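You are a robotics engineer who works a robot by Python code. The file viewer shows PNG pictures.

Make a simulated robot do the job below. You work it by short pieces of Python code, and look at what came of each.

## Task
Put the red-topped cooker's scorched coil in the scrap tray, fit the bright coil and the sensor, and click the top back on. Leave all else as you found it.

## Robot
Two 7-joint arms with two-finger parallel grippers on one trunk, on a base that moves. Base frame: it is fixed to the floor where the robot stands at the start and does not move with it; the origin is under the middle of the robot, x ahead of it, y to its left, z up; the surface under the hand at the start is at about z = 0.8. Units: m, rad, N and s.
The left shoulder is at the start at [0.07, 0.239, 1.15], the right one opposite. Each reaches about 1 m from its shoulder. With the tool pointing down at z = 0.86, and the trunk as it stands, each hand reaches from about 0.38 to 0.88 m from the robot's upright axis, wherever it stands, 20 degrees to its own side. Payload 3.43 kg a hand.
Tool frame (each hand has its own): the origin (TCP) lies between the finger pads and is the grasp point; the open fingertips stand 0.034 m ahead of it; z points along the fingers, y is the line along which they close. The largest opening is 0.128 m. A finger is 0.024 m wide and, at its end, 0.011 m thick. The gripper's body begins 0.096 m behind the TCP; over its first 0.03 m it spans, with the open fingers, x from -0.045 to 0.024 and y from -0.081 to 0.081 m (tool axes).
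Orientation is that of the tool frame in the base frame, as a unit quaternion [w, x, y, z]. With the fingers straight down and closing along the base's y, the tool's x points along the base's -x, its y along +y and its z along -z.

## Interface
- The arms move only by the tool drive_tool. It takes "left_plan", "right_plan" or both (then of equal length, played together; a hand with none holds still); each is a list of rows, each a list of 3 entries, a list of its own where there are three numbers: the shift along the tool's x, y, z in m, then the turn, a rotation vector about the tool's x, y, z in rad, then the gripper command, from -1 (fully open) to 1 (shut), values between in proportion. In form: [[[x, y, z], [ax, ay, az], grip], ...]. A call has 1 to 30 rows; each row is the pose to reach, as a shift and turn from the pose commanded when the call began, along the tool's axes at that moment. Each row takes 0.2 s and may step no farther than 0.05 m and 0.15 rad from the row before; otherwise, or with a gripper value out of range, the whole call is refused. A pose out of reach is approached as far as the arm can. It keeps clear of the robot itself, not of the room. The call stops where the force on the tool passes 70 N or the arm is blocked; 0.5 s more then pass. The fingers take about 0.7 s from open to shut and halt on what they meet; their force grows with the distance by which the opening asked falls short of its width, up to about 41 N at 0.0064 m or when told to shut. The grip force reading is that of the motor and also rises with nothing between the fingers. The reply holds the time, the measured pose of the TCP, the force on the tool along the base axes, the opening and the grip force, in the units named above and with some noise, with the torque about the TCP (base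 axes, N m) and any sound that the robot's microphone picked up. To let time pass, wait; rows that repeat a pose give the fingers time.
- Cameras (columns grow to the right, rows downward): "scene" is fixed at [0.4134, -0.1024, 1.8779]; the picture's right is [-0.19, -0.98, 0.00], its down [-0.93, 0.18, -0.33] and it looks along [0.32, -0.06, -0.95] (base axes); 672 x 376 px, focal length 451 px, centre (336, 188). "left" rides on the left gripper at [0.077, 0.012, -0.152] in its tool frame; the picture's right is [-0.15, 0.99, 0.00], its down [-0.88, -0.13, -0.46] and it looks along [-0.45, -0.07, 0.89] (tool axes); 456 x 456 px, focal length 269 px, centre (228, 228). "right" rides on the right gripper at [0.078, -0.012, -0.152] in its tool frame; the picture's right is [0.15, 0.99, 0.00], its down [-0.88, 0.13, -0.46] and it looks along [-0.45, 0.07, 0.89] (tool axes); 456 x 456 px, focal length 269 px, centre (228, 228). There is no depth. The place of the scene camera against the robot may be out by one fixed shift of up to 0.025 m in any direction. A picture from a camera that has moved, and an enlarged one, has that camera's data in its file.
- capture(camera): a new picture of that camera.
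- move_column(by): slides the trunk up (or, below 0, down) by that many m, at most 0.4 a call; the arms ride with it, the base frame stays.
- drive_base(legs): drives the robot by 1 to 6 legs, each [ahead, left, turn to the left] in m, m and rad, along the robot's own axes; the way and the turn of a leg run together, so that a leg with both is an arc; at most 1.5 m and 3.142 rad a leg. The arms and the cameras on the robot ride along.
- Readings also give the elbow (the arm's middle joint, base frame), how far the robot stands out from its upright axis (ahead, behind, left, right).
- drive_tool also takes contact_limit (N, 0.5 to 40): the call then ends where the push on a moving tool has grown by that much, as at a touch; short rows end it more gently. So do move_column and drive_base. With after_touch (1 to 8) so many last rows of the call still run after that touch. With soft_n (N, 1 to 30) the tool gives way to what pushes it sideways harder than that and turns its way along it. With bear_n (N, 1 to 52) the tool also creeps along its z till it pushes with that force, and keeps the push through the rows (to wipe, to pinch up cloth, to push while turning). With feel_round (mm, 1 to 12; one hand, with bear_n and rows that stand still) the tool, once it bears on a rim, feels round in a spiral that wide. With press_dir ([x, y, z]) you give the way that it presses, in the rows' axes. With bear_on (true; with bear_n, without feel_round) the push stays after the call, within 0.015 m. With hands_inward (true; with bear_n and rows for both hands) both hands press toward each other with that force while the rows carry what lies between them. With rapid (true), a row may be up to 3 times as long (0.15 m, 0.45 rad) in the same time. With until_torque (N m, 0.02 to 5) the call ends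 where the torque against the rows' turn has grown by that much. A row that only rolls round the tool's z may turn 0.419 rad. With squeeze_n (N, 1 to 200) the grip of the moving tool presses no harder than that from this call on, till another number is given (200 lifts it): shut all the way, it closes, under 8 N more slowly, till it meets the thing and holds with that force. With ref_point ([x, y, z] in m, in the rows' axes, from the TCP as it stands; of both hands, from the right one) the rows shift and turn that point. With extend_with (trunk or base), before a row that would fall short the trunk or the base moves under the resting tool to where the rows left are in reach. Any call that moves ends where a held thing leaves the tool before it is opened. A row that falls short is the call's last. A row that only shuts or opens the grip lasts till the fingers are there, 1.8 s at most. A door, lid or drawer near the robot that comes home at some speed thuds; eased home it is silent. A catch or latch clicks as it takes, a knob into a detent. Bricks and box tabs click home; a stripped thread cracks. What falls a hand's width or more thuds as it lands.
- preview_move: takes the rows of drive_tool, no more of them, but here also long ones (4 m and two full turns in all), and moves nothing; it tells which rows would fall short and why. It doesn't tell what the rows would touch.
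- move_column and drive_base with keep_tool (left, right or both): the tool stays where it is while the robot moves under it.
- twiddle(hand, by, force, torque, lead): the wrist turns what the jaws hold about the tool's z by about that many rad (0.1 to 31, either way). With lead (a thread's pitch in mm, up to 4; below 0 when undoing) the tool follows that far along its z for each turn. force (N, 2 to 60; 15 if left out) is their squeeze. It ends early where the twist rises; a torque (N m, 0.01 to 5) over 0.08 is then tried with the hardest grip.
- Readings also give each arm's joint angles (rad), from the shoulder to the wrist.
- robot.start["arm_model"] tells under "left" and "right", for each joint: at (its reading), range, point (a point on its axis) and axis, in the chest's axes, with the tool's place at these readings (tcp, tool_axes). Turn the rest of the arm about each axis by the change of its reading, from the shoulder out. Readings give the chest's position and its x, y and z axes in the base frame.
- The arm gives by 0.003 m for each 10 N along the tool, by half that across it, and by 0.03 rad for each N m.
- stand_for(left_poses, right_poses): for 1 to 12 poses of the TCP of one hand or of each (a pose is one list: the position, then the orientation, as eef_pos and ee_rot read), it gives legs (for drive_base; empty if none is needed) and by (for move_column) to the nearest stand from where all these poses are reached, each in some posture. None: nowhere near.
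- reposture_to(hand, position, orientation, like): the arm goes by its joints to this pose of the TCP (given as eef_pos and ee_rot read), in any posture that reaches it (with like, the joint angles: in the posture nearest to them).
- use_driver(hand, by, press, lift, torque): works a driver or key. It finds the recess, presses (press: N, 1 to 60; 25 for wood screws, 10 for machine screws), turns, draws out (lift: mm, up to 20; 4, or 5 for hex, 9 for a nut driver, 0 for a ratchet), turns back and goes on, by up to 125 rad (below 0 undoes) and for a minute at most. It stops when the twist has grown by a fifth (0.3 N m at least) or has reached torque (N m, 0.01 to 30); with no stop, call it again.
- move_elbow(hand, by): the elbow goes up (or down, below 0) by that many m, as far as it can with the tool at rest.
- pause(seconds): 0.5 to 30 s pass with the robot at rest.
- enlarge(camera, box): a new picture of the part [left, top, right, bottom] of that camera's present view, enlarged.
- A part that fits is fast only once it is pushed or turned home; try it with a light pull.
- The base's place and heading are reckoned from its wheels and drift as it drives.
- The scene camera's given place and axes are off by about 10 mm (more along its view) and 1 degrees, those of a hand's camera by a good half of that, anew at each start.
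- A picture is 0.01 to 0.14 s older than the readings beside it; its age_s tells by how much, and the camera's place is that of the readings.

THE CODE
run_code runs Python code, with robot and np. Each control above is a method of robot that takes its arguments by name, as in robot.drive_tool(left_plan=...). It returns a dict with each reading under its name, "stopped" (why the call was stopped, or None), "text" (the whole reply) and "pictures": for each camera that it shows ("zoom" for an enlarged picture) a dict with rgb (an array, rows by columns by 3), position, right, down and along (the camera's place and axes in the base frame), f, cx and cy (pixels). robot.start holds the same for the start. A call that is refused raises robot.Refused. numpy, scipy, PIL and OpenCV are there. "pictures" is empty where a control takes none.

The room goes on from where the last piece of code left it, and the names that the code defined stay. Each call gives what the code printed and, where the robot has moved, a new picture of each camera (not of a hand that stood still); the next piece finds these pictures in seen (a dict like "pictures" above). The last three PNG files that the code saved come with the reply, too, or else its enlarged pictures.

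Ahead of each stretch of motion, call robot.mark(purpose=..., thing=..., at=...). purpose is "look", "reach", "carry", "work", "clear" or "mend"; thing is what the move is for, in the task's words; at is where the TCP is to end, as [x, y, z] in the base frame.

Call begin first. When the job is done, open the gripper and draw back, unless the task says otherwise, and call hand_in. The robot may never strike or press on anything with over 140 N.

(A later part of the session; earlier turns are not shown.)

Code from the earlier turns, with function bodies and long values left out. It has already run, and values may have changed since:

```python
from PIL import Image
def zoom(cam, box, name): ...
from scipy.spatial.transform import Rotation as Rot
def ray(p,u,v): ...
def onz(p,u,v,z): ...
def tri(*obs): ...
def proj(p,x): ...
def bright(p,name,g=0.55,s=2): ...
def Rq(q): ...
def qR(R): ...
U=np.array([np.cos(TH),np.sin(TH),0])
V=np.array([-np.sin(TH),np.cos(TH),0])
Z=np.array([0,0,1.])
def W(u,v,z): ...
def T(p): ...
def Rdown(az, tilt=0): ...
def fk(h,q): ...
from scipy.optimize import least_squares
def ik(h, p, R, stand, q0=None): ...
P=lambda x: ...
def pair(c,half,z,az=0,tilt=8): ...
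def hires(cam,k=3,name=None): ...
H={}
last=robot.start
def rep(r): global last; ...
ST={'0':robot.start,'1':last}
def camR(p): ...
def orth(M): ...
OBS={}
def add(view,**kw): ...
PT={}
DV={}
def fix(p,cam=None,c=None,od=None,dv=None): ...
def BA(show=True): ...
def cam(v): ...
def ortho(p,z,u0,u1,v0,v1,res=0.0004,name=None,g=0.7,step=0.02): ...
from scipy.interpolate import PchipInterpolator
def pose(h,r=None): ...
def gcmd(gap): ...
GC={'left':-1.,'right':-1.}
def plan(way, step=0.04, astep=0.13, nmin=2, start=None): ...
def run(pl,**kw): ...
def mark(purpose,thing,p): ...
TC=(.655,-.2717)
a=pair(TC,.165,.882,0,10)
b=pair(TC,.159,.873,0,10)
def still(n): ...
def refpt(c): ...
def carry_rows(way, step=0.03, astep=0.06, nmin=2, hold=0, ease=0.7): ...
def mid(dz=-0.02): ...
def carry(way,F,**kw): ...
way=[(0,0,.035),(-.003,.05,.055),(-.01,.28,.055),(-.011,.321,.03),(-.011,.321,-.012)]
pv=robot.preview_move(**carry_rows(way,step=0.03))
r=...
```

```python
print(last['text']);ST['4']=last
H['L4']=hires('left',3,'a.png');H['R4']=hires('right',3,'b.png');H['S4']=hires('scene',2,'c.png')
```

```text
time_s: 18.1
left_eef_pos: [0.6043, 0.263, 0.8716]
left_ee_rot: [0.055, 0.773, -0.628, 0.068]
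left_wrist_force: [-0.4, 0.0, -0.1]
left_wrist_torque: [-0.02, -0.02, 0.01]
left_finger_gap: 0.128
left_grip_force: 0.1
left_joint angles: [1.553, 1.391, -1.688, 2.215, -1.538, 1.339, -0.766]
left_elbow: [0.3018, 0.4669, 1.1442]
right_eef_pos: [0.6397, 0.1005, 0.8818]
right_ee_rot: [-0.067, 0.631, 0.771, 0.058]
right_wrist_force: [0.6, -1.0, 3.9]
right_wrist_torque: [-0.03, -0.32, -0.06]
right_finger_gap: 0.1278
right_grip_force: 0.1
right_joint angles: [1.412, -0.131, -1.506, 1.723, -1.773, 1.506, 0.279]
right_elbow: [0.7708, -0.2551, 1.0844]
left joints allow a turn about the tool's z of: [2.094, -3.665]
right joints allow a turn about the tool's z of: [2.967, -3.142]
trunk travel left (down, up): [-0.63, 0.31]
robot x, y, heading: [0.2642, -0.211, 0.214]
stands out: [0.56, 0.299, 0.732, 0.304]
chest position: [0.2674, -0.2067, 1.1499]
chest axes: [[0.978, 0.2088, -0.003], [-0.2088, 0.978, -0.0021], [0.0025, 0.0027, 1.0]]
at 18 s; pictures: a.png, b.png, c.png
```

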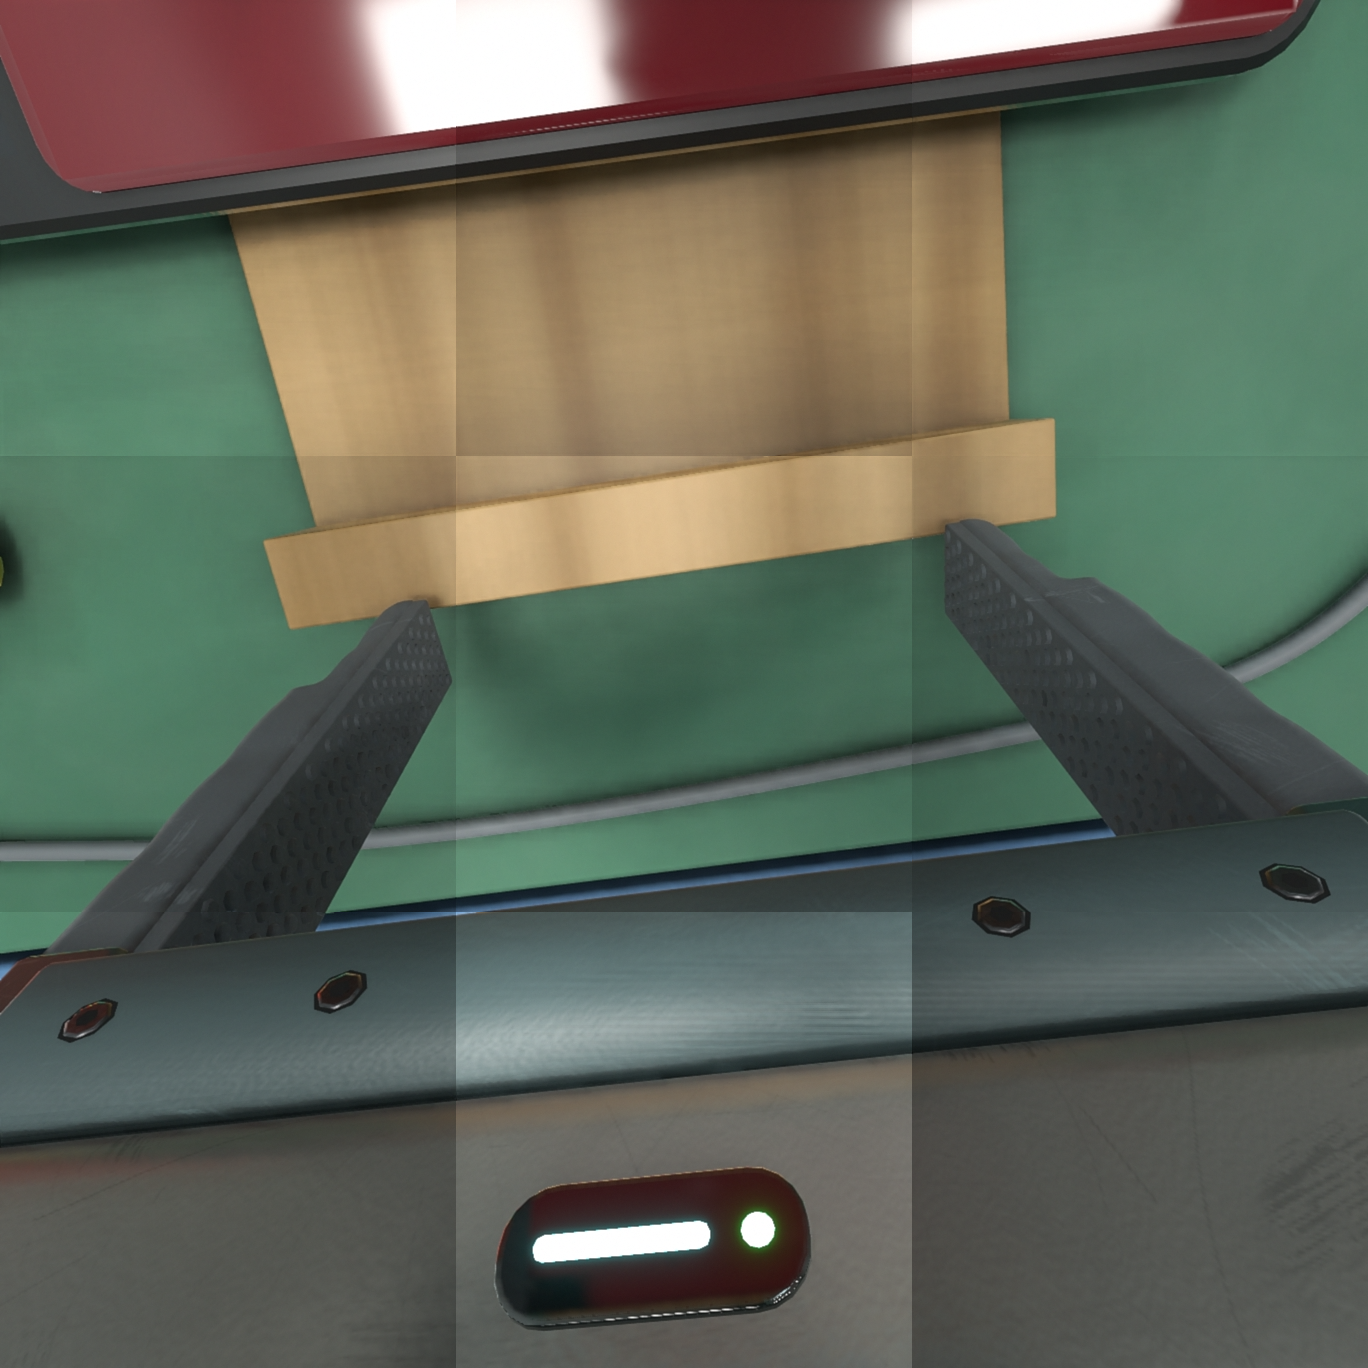

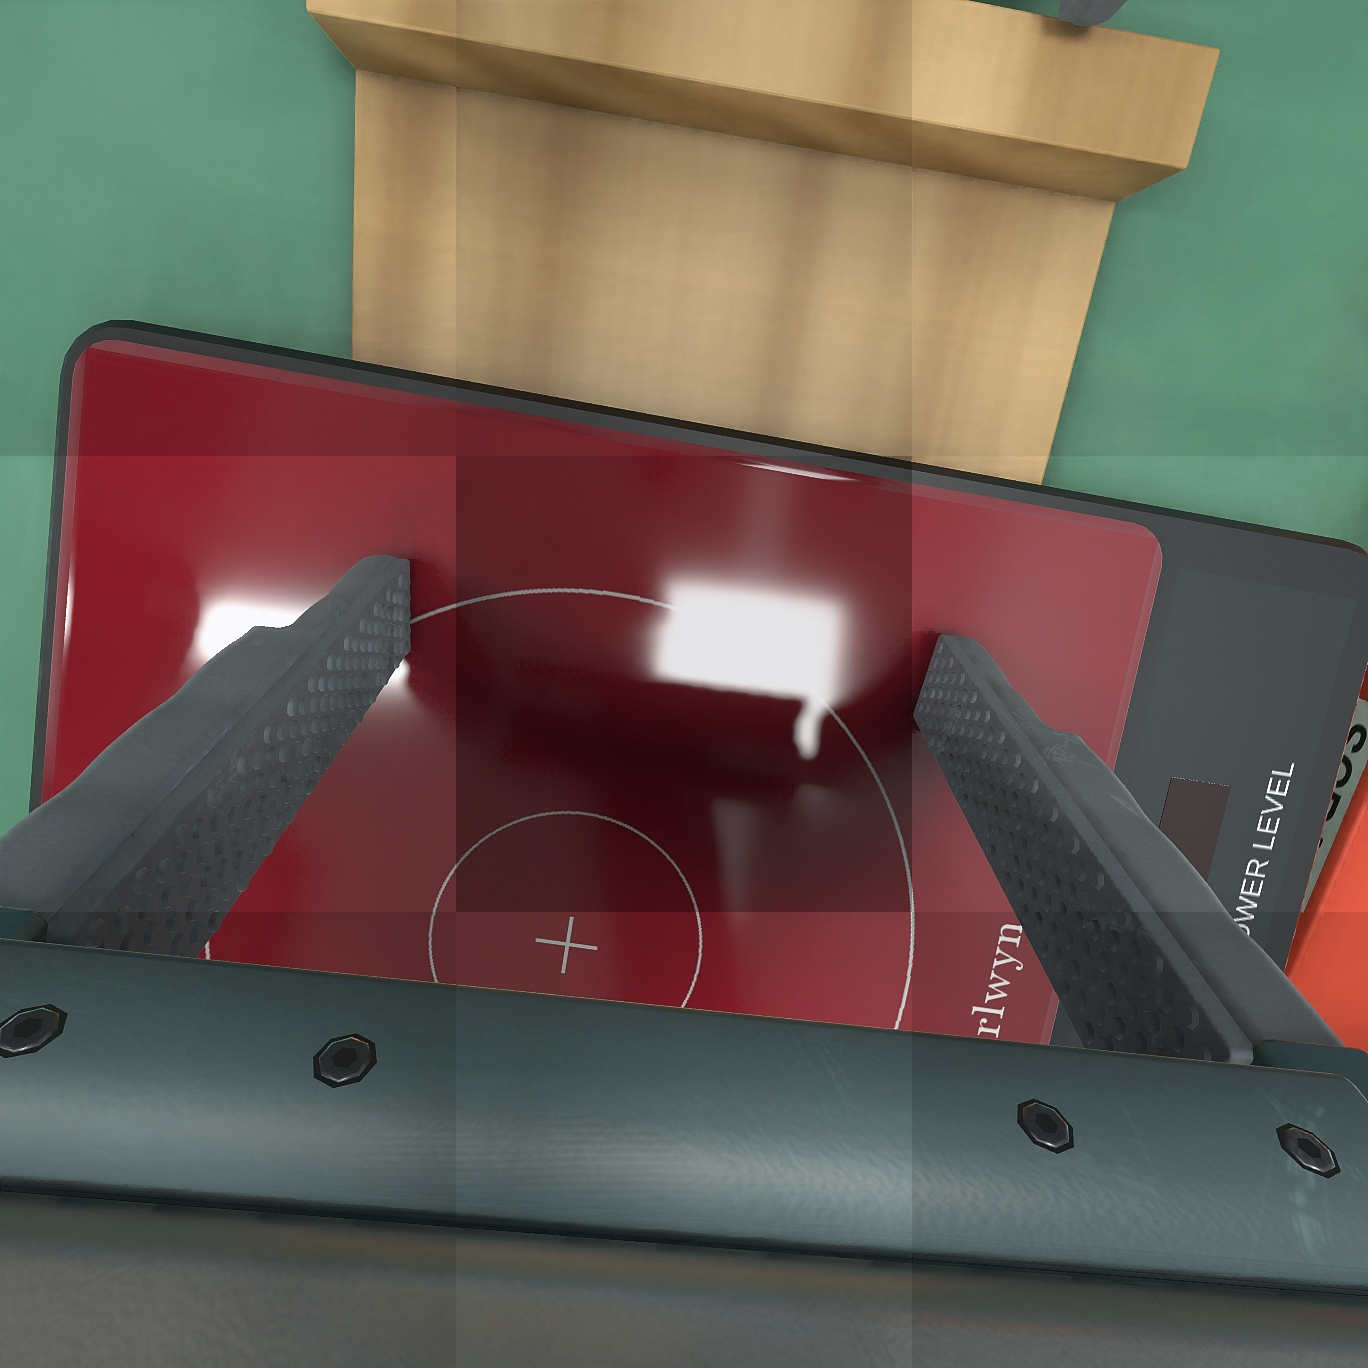

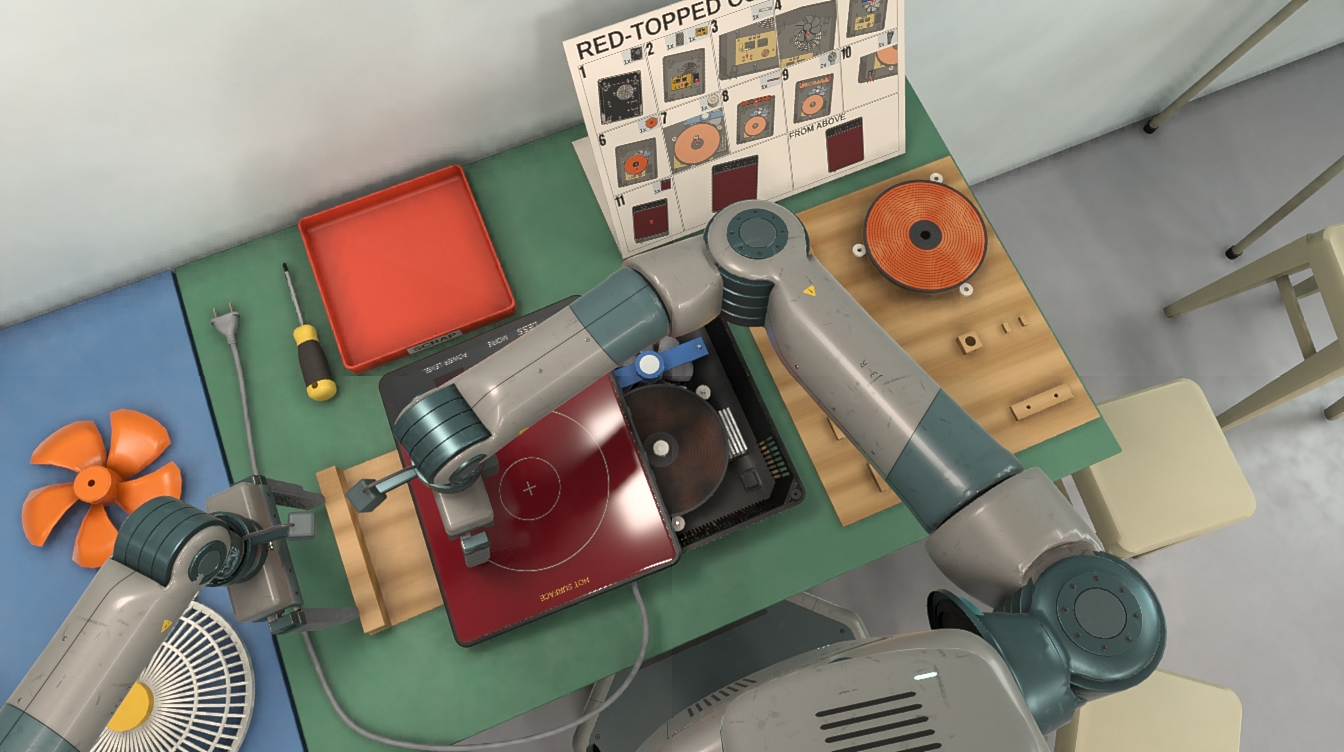

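```python
from scipy.ndimage import map_coordinates
C0=PT['cross'].copy()
def white(p):
    im=p['rgb'].astype(float);return im[...,1]/(im[...,0]+8)*100+im[...,1]*.3
def projN(p,X):
    d=X-np.array(p['position']);z=d@p['along'];return np.c_[p['cx']+p['f']*(d@p['right'])/z,p['cy']+p['f']*(d@p['down'])/z]
def ringpts(p,c,R,rad,w=0.004,n=120):
    im=white(p);red=p['rgb'][...,0].astype(float)-p['rgb'][...,1];out=[]
    for a in np.linspace(0,2*np.pi,n,endpoint=False):
        rr=rad+np.linspace(-w,w,61);uv=projN(p,c+np.outer(rr,R@(U*np.cos(a)+V*np.sin(a))))
        if uv.min()<2 or uv[:,0].max()>im.shape[1]-2 or uv[:,1].max()>im.shape[0]-2: continue
        co=[uv[:,1]-.5,uv[:,0]-.5];s=map_coordinates(im,co,order=1);e=map_coordinates(red,co,order=1)
        if min(e[0],e[-1])<20 or s.max()-max(s[0],s[-1])<25: continue
        k=np.clip(s-(s.max()+max(s[0],s[-1]))/2,0,None)
        if (k>0).sum()>25: continue
        out.append(k@uv/k.sum())
    return np.array(out)
for v in('L1','R1','L2','R2','L3','R3'):
    for rad in(.0935,.0365):
        q=ringpts(cam(v),C0,np.eye(3),rad)
        if len(q): d=[np.linalg.norm(onz(cam(v),*x,C0[2])-C0) for x in q];print(v,len(q),np.mean(d).round(4),np.std(d).round(4))
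def topfit(views,x0,pts=(),its=(0.008,0.004,0.003)):
    x=np.array(x0,float)
    def po(x): return W(*x[:3]),Rot.from_rotvec(W(*np.radians(x[3:]))).as_matrix()
    for w in its:
        c,R=po(x);obs=[(p,rad,ringpts(p,c,R,rad,w)) for p in views for rad in RINGS] if w else []
        def f(x):
            c,R=po(x);n=R@Z;res=[]
            for p,rad,q in obs:
                for uv in q:
                    o,d=ray(p,*uv);X=o+d*((c-o)@n)/(d@n);res.append((np.linalg.norm(X-c)-rad)*1000)
            for p,k,uv in pts:
                X=c+R@(PT[k]-C0);res+=list((proj(p,X)-uv)*np.linalg.norm(X-p['position'])/p['f']*3000)
            return np.array(res)
        s=least_squares(f,x,x_scale=[.001]*3+[.3]*3,loss='soft_l1',f_scale=.5);x=s.x
    print('top',x,'rms',s.fun.std().round(2),len(s.fun));return x,*po(x)
RINGS=(.0935,.0365)
x,c,R=topfit([cam('R4'),fix(H['S4'],dv=DV['S1'])],[.625,-.11,.86,-8,0,0],[(cam('R4'),'cross',(567,944.5)),(cam('R4'),'d2',(1170,778)),(cam('R4'),'d3',(1230,785)),(fix(H['S4'],dv=DV['S1']),'cross',(530,488.5))],its=(0,.008,.004,.003))
for n,d in dict(Lnear=(-.05,.14,-.016),Lfar=(.09,.14,-.016),Rnear=(-.05,-.14,-.016),Rfar=(.09,-.14,-.016)).items(): print(n,T(c+R@W(*d)))
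print('L4 skirt lower edge',[T(onz(cam('L4'),600,166,z)) for z in(.82,.83)])
zc=zoom('scene',[290,160,410,280],'c.png');bright(zc,'c.png',0.55)
```

```text
L1 80 0.0938 0.0002
L1 120 0.0361 0.0002
R1 67 0.0934 0.0004
R1 81 0.0359 0.0005
L2 47 0.0938 0.0004
L2 19 0.0361 0.0002
R2 42 0.0938 0.0002
R2 15 0.0363 0.0
L3 43 0.0936 0.0006
R3 44 0.0939 0.0003
R3 3 0.0365 0.0
top [ 0.6301 -0.1117  0.8547 -8.8327 -1.4427 -1.8603] rms 0.42 279
Lnear [0.5853 0.0256 0.8161]
Lfar [0.7252 0.0214 0.8199]
Rnear [ 0.5757 -0.2509  0.8589]
Rfar [ 0.7156 -0.2552  0.8628]
L4 skirt lower edge [array([0.6515, 0.0245, 0.82  ]), array([0.6508, 0.0274, 0.83  ])]
c.png (376, 672, 3) 1413.8 292.1 87.7
at 18 s; pictures: c.png
```

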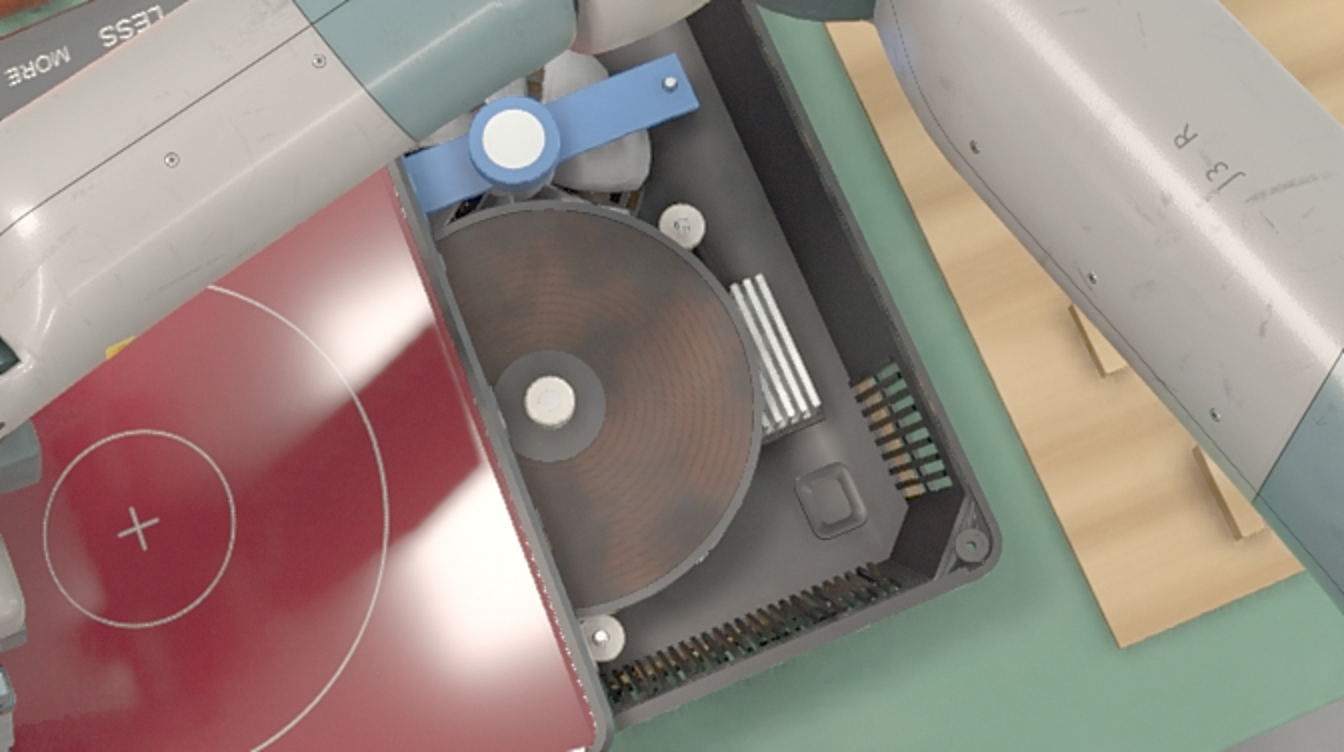

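```python
RINGS=(.0938,.0362)
pl_,_=pose('left');pr_,_=pose('right')
RL=Rdown(-91.9,-20);RR=Rdown(88.1,-10)
gl=W(.654,.056,.885);gr=W(.644,-.281,.925)
mark('mend',"cooker's top",gr)
pl=plan({'left':[(pl_+W(0,-.005,.012),None,-1),(gl+W(0,.02,.005),RL,-1),(gl,RL,-1)],'right':[(pr_+W(0,-.012,.03),None,-1),(gr+W(0,.07,.015),RR,-1),(gr,RR,-1)]},step=0.03)
print(robot.preview_move(**pl)['text'])
r=run(pl);ST['5']=r
H['L5']=hires('left',3,'a.png');H['R5']=hires('right',3,'b.png')
```

```text
every row is in reach
t 22.3 stopped None
left uvz [0.6541 0.0555 0.8853] z [-0.011 -0.337 -0.941] y [-1.     0.031  0.   ] F [-0.1 -0.7 -0.3] M [-0.01  0.    0.01] gap 0.128 0.1 q [1.513, 1.297, -1.632, 2.239, -1.435, 1.222, -0.709]
right uvz [ 0.6453 -0.282   0.9252] z [-0.005  0.174 -0.985] y [ 1.    -0.027 -0.01 ] F [ 0.3 -0.4  0. ] M [ 0.02  0.01 -0.03] gap 0.1278 0.0 q [1.426, 0.454, -1.379, 2.257, -1.628, 1.58, 0.246]
left joints allow a turn about the tool's z of: [2.269, -3.665] | right joints allow a turn about the tool's z of: [2.793, -3.142] | robot x, y, heading: [0.2642, -0.211, 0.214] | chest position: [0.2671, -0.208, 1.1495]
at 22 s; pictures: scene, right, left, a.png, b.png
```

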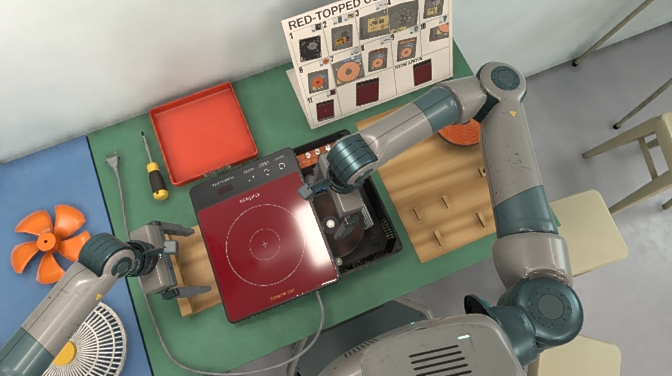

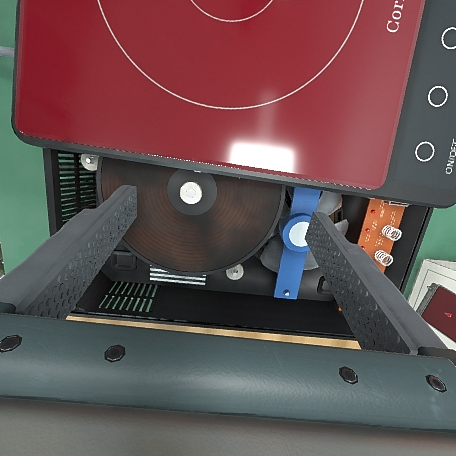

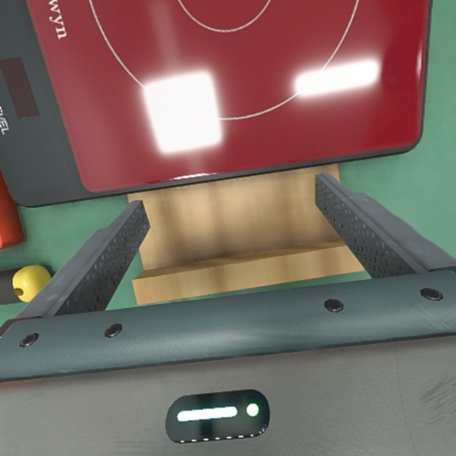

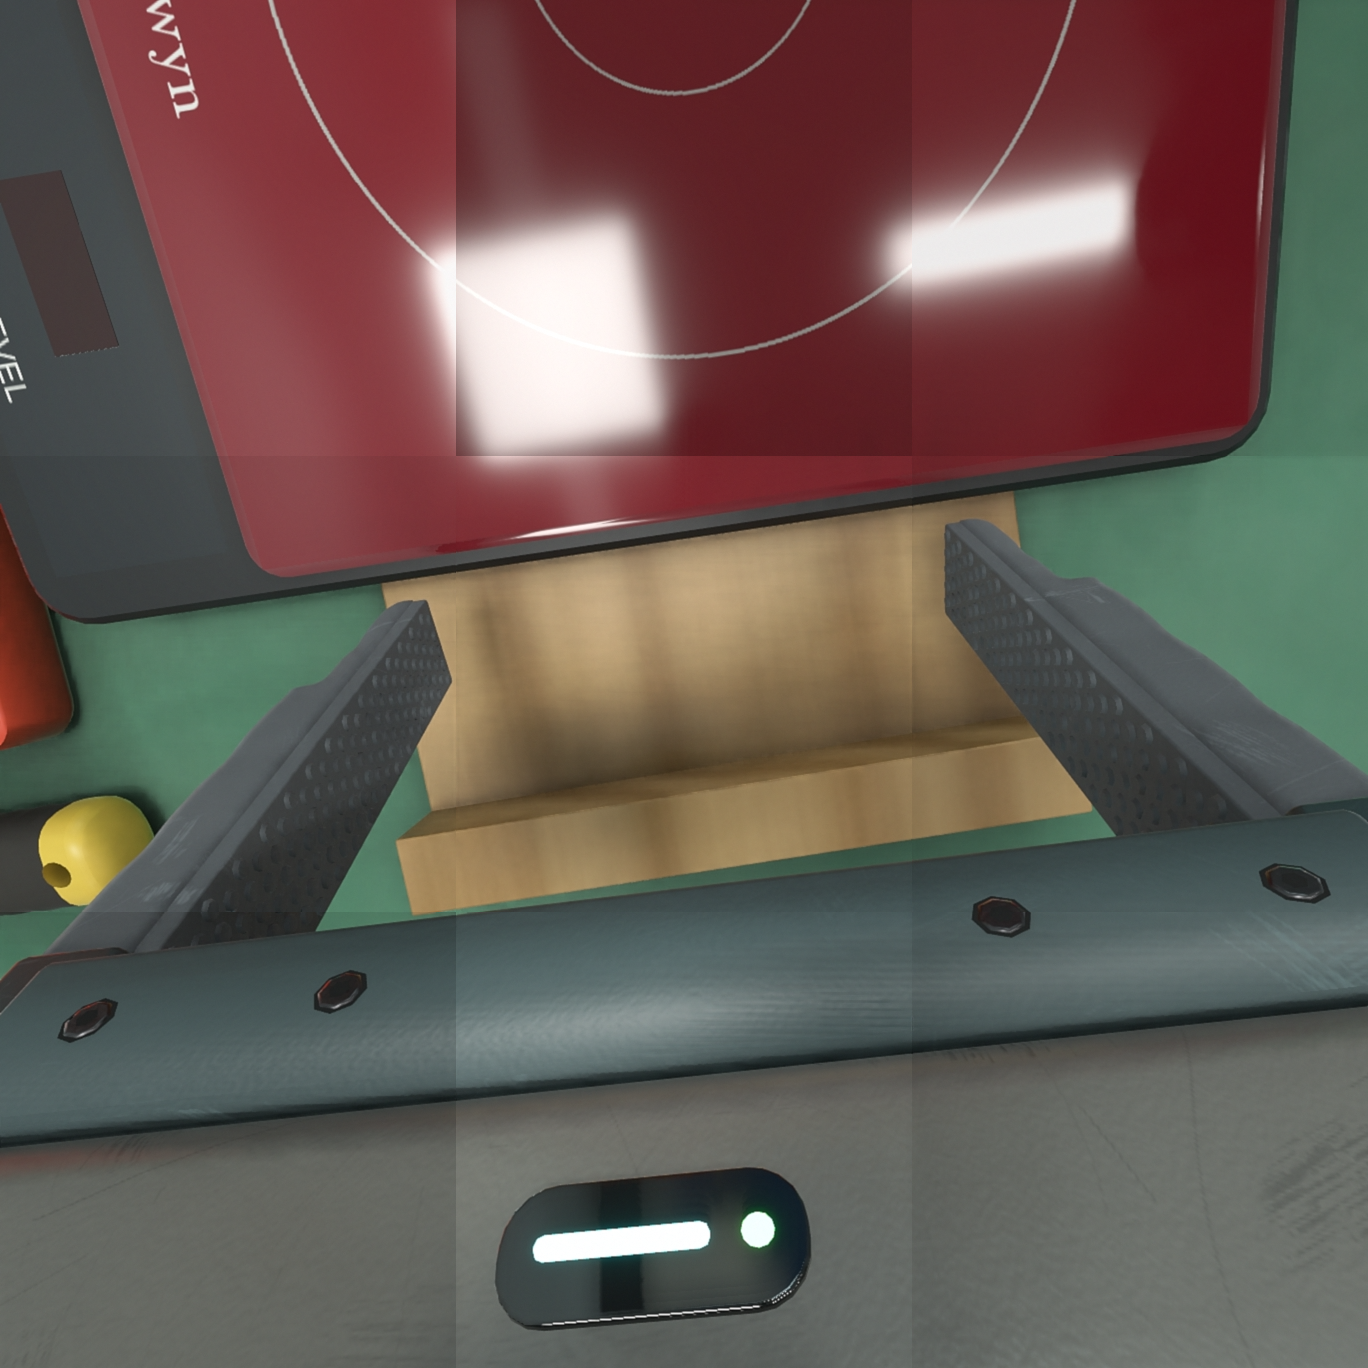

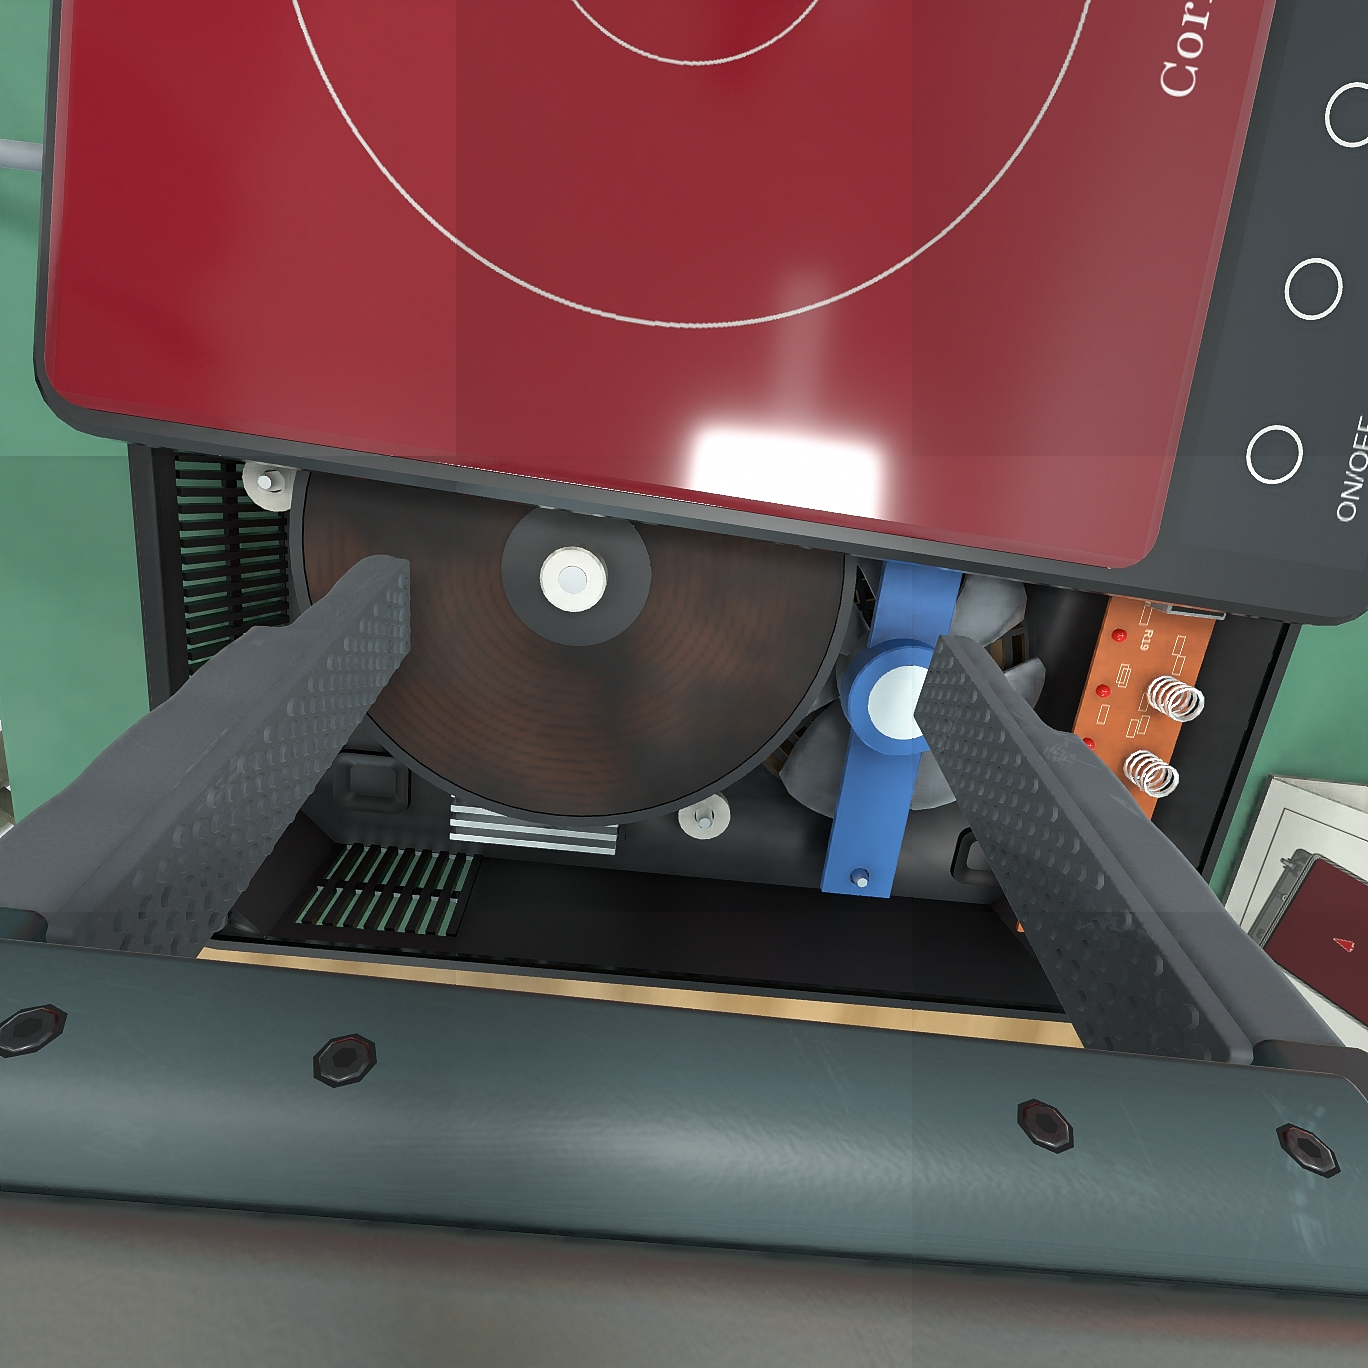

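```python
zc['cam']='scene';Zs4=fix(zc,dv=DV['S1']);R5=cam('R5');L5=cam('L5')
x,c,R=topfit([R5,L5],x,[(R5,'on',(1274.5,454.5)),(R5,'less',(1313.5,289)),(L5,'d1',(62,171)),(L5,'d2',(119,346)),(L5,'d3',(58,357))])
for n,d in dict(Lnear=(-.05,.14,-.016),Lfar=(.09,.14,-.016),Rnear=(-.05,-.14,-.016),Rfar=(.09,-.14,-.016)).items(): print(n,T(c+R@W(*d)))
for n,a,b in[('sensor',(572.5,579.5),(550,401)),('pinN',(264,481),(601,636)),('pinFR',(704,821),(683,223)),('motor',(905,702),(514,139)),('brk',(862,882),(671,82)),('brkc',(821,891),(698,108)),('hsfar',(615,853),(762,275)),('hsnear',(450,838),(820,403))]:
    X,e=tri((R5,*a),(Zs4,b[0]/2,b[1]/2));print(n,T(X),e)
for z in(.84,.845,.85,.855):
    ps=[T(onz(R5,u,v,z)) for u,v in((303,520),(843,570),(570,815))];qs=[T(onz(Zs4,u/2,v/2,z)) for u,v in((545,209),(754,405),(600,605))]
    def circ(ps):
        ps=np.array(ps)[:,:2];A=np.c_[2*ps,np.ones(len(ps))];s=np.linalg.lstsq(A,(ps**2).sum(1),rcond=None)[0];return s[:2],np.sqrt(s[2]+s[:2]@s[:2]).round(4)
    print(z,circ(ps),circ(qs))
print('new',circ([T(onz(cam('R1'),u,v,.830)) for u,v in((74,550),(210,426),(424,625),(160,705))]))
```

```text
top [  0.63    -0.1122   0.8579 -10.436   -0.8353  -2.0282] rms 0.66 160
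Lnear [0.5853 0.0242 0.816 ]
Lfar [0.7252 0.0195 0.8185]
Rnear [ 0.5751 -0.251   0.8666]
Rfar [ 0.715  -0.2557  0.8691]
sensor [ 0.6157 -0.271   0.856 ] [0.0002, 0.0002]
pinN [ 0.5278 -0.255   0.8488] [0.0003, 0.0003]
pinFR [ 0.6635 -0.3463  0.8464] [0.0001, 0.0001]
motor [ 0.7205 -0.2988  0.8461] [0.0001, 0.0001]
brk [ 0.7205 -0.3657  0.8415] [0.0001, 0.0001]
brkc [ 0.7072 -0.3716  0.8398] [0.0004, 0.0004]
hsfar [ 0.6358 -0.3685  0.8331] [0.0, 0.0]
hsnear [ 0.5798 -0.3681  0.835 ] [0.0003, 0.0003]
0.84 (array([ 0.6151, -0.2717]), np.float64(0.0807)) (array([ 0.6179, -0.271 ]), np.float64(0.0788))
0.845 (array([ 0.6155, -0.2707]), np.float64(0.0791)) (array([ 0.6168, -0.2706]), np.float64(0.0784))
0.85 (array([ 0.616 , -0.2698]), np.float64(0.0774)) (array([ 0.6157, -0.2702]), np.float64(0.078))
0.855 (array([ 0.6164, -0.2689]), np.float64(0.0757)) (array([ 0.6146, -0.2698]), np.float64(0.0777))
new (array([ 0.755 , -0.7007]), np.float64(0.078))
at 22 s; pictures: none, as the robot has not moved
```

```python
for u,v in((356,69),(1116,202)):
    o,d=ray(cam('R4'),u,v);fl=T(o+d*(0.0945-o@V)/(d@V));print('floor',fl)
RL=Rdown(-92,-15);RR=Rdown(88,-12)
eL=c+R@W(.02,.14,-.016);eR=c+R@W(.02,-.14,-.016);o=R@V;o[2]=0;o/=np.linalg.norm(o)
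def at_edge(e,o,z,tilt,gap):
    t=np.radians(tilt);p=e+o*(0.012/np.cos(t)+(z-e[2])*np.tan(t)+gap);p[2]=z;return p
zl_=fl[2]+.0385;zr_=.887
a=(at_edge(eL,o,zl_,15,.012),at_edge(eR,-o,zr_,12,.011));b=(at_edge(eL,o,zl_,15,.003),at_edge(eR,-o,zr_,12,.003))
print(T(a[0]),T(a[1]),T(b[0]),T(b[1]))
mark('mend',"cooker's top",b[1])
r=run(plan({'left':[(a[0]+Z*.008,RL,-1),(b[0],RL,-1)],'right':[(a[1]+Z*.008,RR,-1),(b[1],RR,-1)]},step=0.012),contact_limit=6)
```

```text
floor [0.5548 0.0945 0.8073]
floor [0.7483 0.0945 0.8088]
[0.6565 0.0543 0.8473] [ 0.644  -0.2807  0.887 ] [0.6561 0.0453 0.8473] [ 0.6443 -0.2727  0.887 ]
t 24.8 stopped stopped in row 5 (right hand): the force on the tool changed by as much as was asked; the commanded pose now lies on the row's line, as far along as the tool got
left uvz [0.6569 0.047  0.8484] z [-0.006 -0.266 -0.964] y [-0.999  0.038 -0.004] F [-0.5  0.4  0.3] M [0.   0.01 0.03] gap 0.128 0.1 q [1.494, 1.236, -1.705, 2.246, -1.567, 1.203, -0.63]
right uvz [ 0.644  -0.2752  0.8894] z [ 0.003  0.209 -0.978] y [ 0.999 -0.035 -0.005] F [0.8 2.1 3.7] M [0.05 0.14 0.  ] gap 0.1277 0.1 q [1.353, 0.459, -1.412, 2.26, -1.737, 1.534, 0.241]
left joints allow a turn about the tool's z of: [2.269, -3.491] | right joints allow a turn about the tool's z of: [2.793, -3.316] | robot x, y, heading: [0.2643, -0.2109, 0.214] | chest position: [0.2677, -0.2083, 1.1499] | stopped in row 5 (right hand): the force on the tool changed by as much as was asked; the commanded pose now lies on the row's line, as far along as the tool got
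at 25 s; pictures: scene, right, left
```

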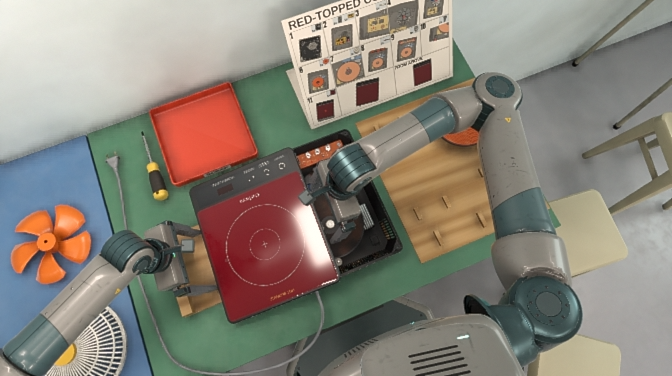

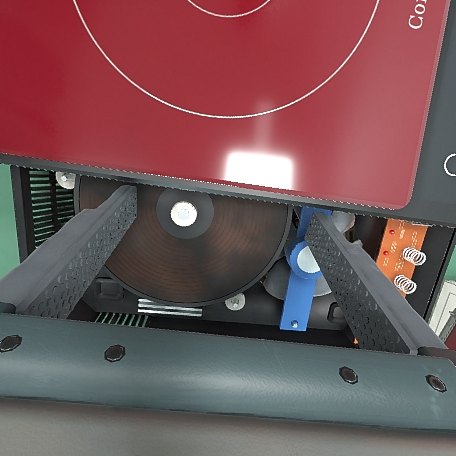

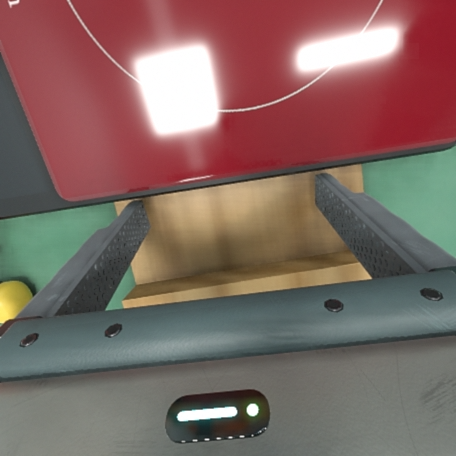

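```python
ST['6']=last
H['L6']=hires('left',3);H['R6']=hires('right',3)
Image.fromarray((255*(H['R6']['rgb'][380:1050]/255.)**.65).astype(np.uint8)).save('a.png')
Image.fromarray((255*(H['L6']['rgb'][380:950]/255.)**.65).astype(np.uint8)).save('b.png')
x6,c6,R6=topfit([cam('R6'),cam('L6')],x,[(R5,'on',(1274.5,454.5)),(L5,'d2',(119,346))])
for p in (cam('R6'),R5): topfit([p],x,[(R5,'on',(1274.5,454.5)),(R5,'less',(1313.5,289))])
topfit([L5],x,[(L5,'d1',(62,171)),(L5,'d2',(119,346)),(L5,'d3',(58,357))]);
```

```text
top [  0.6299  -0.1121   0.8576 -10.4723  -1.0873  -2.1297] rms 0.66 100
top [ 0.6302 -0.1116  0.8569 -9.7714 -1.0956 -1.8158] rms 0.08 75
top [  0.6301  -0.1114   0.8555 -10.1     -1.5882  -1.9869] rms 0.12 84
top [  0.6303  -0.1132   0.8561 -10.2796  -1.3303  -1.8221] rms 0.3 78
at 25 s; pictures: a.png, b.png
```

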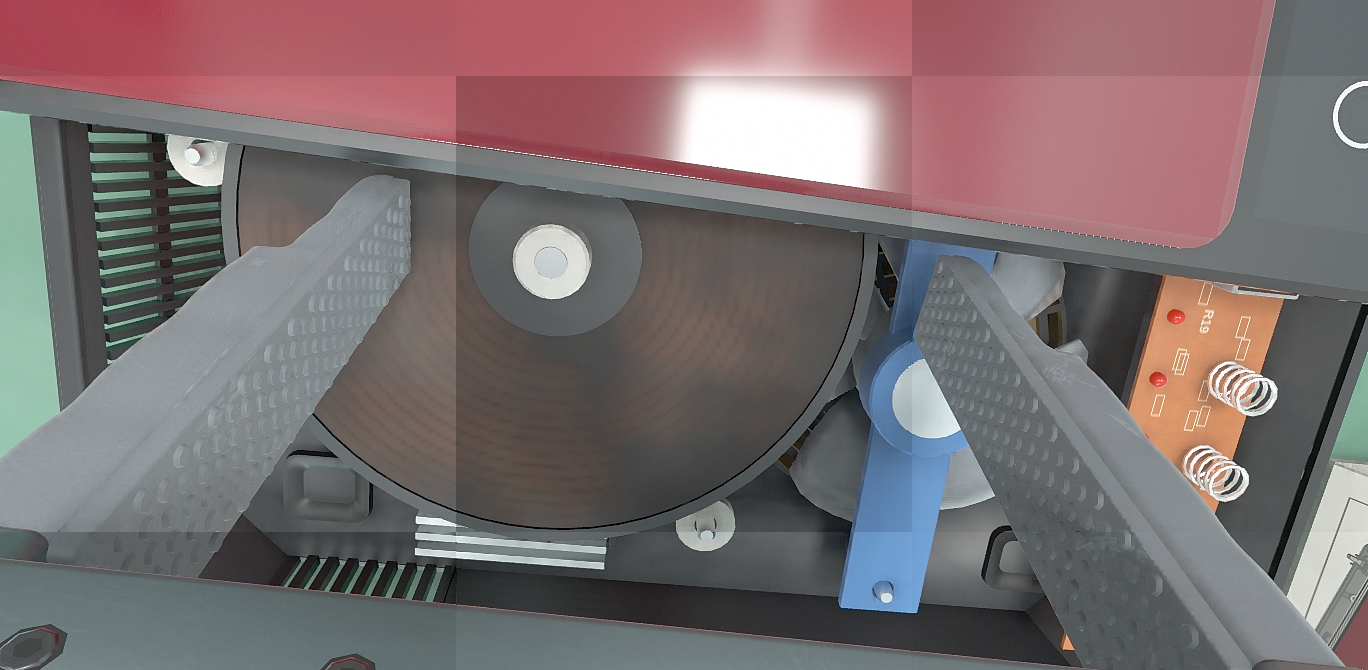

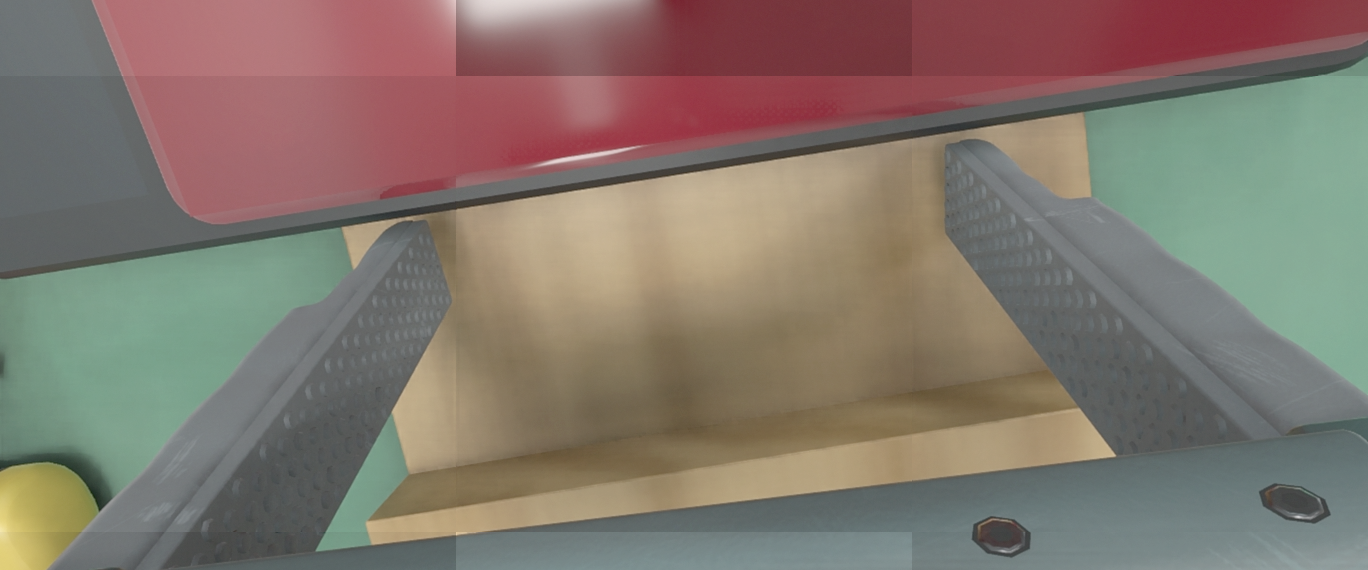

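```python
pl_,RL_=pose('left');pr_,RR_=pose('right')
r=run(plan({'left':[(pl_-o*.002-Z*.0035,None,-1)],'right':[(pr_+o*.003+Z*.002,None,-1)]},step=0.003),contact_limit=5)
r=run(still(6),bear_n=40,hands_inward=True,ref_point=refpt(mid()))
```

```text
t 25.7 stopped None
left uvz [0.6572 0.0447 0.8454] z [-0.007 -0.267 -0.964] y [-0.999  0.038 -0.003] F [ 0.1  0.2 -0.6] M [-0.03  0.02  0.  ] gap 0.128 0.2 q [1.485, 1.23, -1.709, 2.25, -1.578, 1.196, -0.621]
right uvz [ 0.6444 -0.2742  0.8911] z [ 0.008  0.209 -0.978] y [ 0.999 -0.034  0.001] F [0.  0.5 0.2] M [-0.   -0.02 -0.02] gap 0.1278 0.0 q [1.356, 0.454, -1.412, 2.262, -1.737, 1.538, 0.248]
left joints allow a turn about the tool's z of: [2.269, -3.491] | right joints allow a turn about the tool's z of: [2.793, -3.316] | robot x, y, heading: [0.2642, -0.211, 0.214] | chest position: [0.2678, -0.2085, 1.1499]
t 27.1 stopped None
left uvz [0.6572 0.0422 0.8454] z [-0.007 -0.22  -0.975] y [-0.999  0.039 -0.001] F [ 1.7 37.6 -2.7] M [ 1.   -0.2  -0.24] gap 0.128 0.2 q [1.492, 1.199, -1.707, 2.264, -1.614, 1.237, -0.562]
right uvz [ 0.6453 -0.2676  0.8899] z [ 0.004  0.178 -0.984] y [ 1.    -0.027 -0.001] F [ -1.3 -37.1   8.3] M [-0.63  0.22  0.39] gap 0.1278 0.0 q [1.365, 0.421, -1.419, 2.238, -1.726, 1.564, 0.25]
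left_mean force: [-4.64, 23.91, -1.6] | right_mean force: [3.55, -23.08, 5.51] | left joints allow a turn about the tool's z of: [2.443, -3.491] | right joints allow a turn about the tool's z of: [2.793, -3.316] | robot x, y, heading: [0.2642, -0.211, 0.214] | chest position: [0.2675, -0.2088, 1.1499]
at 27 s; pictures: scene, right, left
```

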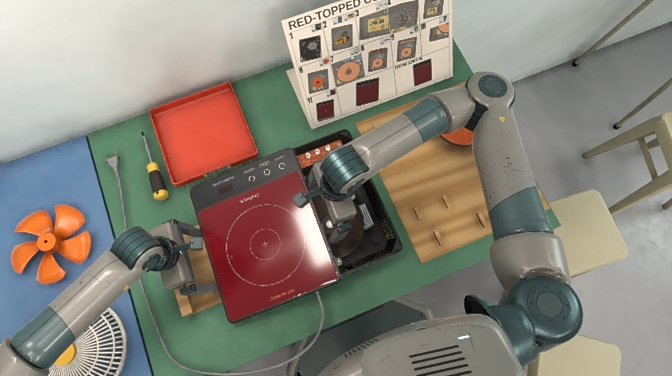

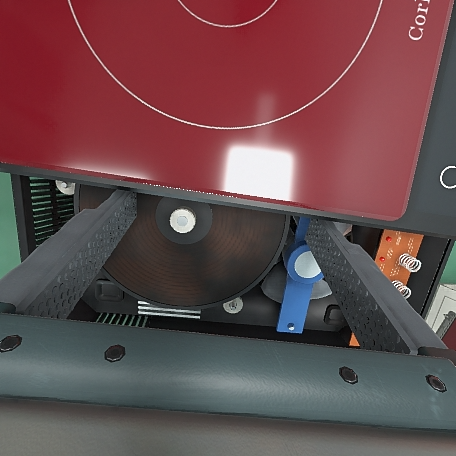

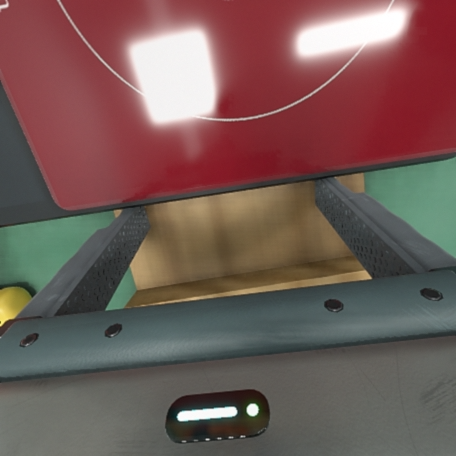

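```python
n=18;t=np.arange(1,n+1)/n;e=t-0.6*np.sin(2*np.pi*t)/(2*np.pi);e=np.r_[e,1,1]
dz0=0.049;rows={'left_plan':[],'right_plan':[]}
for k in e:
    dz=dz0-0.048*k;ds=np.sqrt(.28**2-dz**2)-np.sqrt(.28**2-dz0**2)
    rows['left_plan'].append([(pose('left')[1].T@(Z*.066*k+o*ds)).tolist(),[0,0,0],-1])
    rows['right_plan'].append([(pose('right')[1].T@(Z*.018*k)).tolist(),[0,0,0],-1])
r=run(rows,bear_n=40,hands_inward=True,ref_point=refpt(mid()))
def grab(tag,k=2):
    ST[tag]=last;H['L'+tag]=hires('left',k);H['R'+tag]=hires('right',k);return cam('L'+tag),cam('R'+tag)
def side(a,b,name='a.png',g=.7):
    h=int(a['rgb'].shape[0]*.76);Image.fromarray((255*(np.hstack([a['rgb'][:h],b['rgb'][:h]])/255.)**g).astype(np.uint8)).save(name)
L7,R7=grab('7');side(L7,R7)
x7,c7,Rt7=topfit([L7,R7],[.63,-.11,.897,0,-1.2,-2])
```

```text
t 31.3 stopped None
left uvz [0.6578 0.0465 0.9129] z [-0.006 -0.219 -0.976] y [-0.999  0.045 -0.004] F [-0.  39.4 -2.5] M [ 1.02 -0.19 -0.41] gap 0.128 0.0 q [1.593, 1.22, -1.614, 2.279, -1.466, 1.361, -0.572]
right uvz [ 0.6464 -0.2668  0.9029] z [ 0.001  0.166 -0.986] y [ 0.999 -0.032 -0.004] F [ -0.9 -39.6  -4. ] M [-0.84  0.15  0.18] gap 0.1278 0.0 q [1.389, 0.41, -1.405, 2.236, -1.693, 1.585, 0.269]
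left_mean force: [-7.15, 39.23, -3.25] | right_mean force: [7.21, -38.9, -4.23] | left joints allow a turn about the tool's z of: [2.443, -3.491] | right joints allow a turn about the tool's z of: [2.793, -3.316] | robot x, y, heading: [0.2642, -0.211, 0.214] | chest position: [0.2684, -0.2062, 1.1498]
top [  0.6311  -0.1123   0.8955   4.5718  -0.101  341.6019] rms 0.37 99
at 31 s; pictures: scene, right, left, a.png
```

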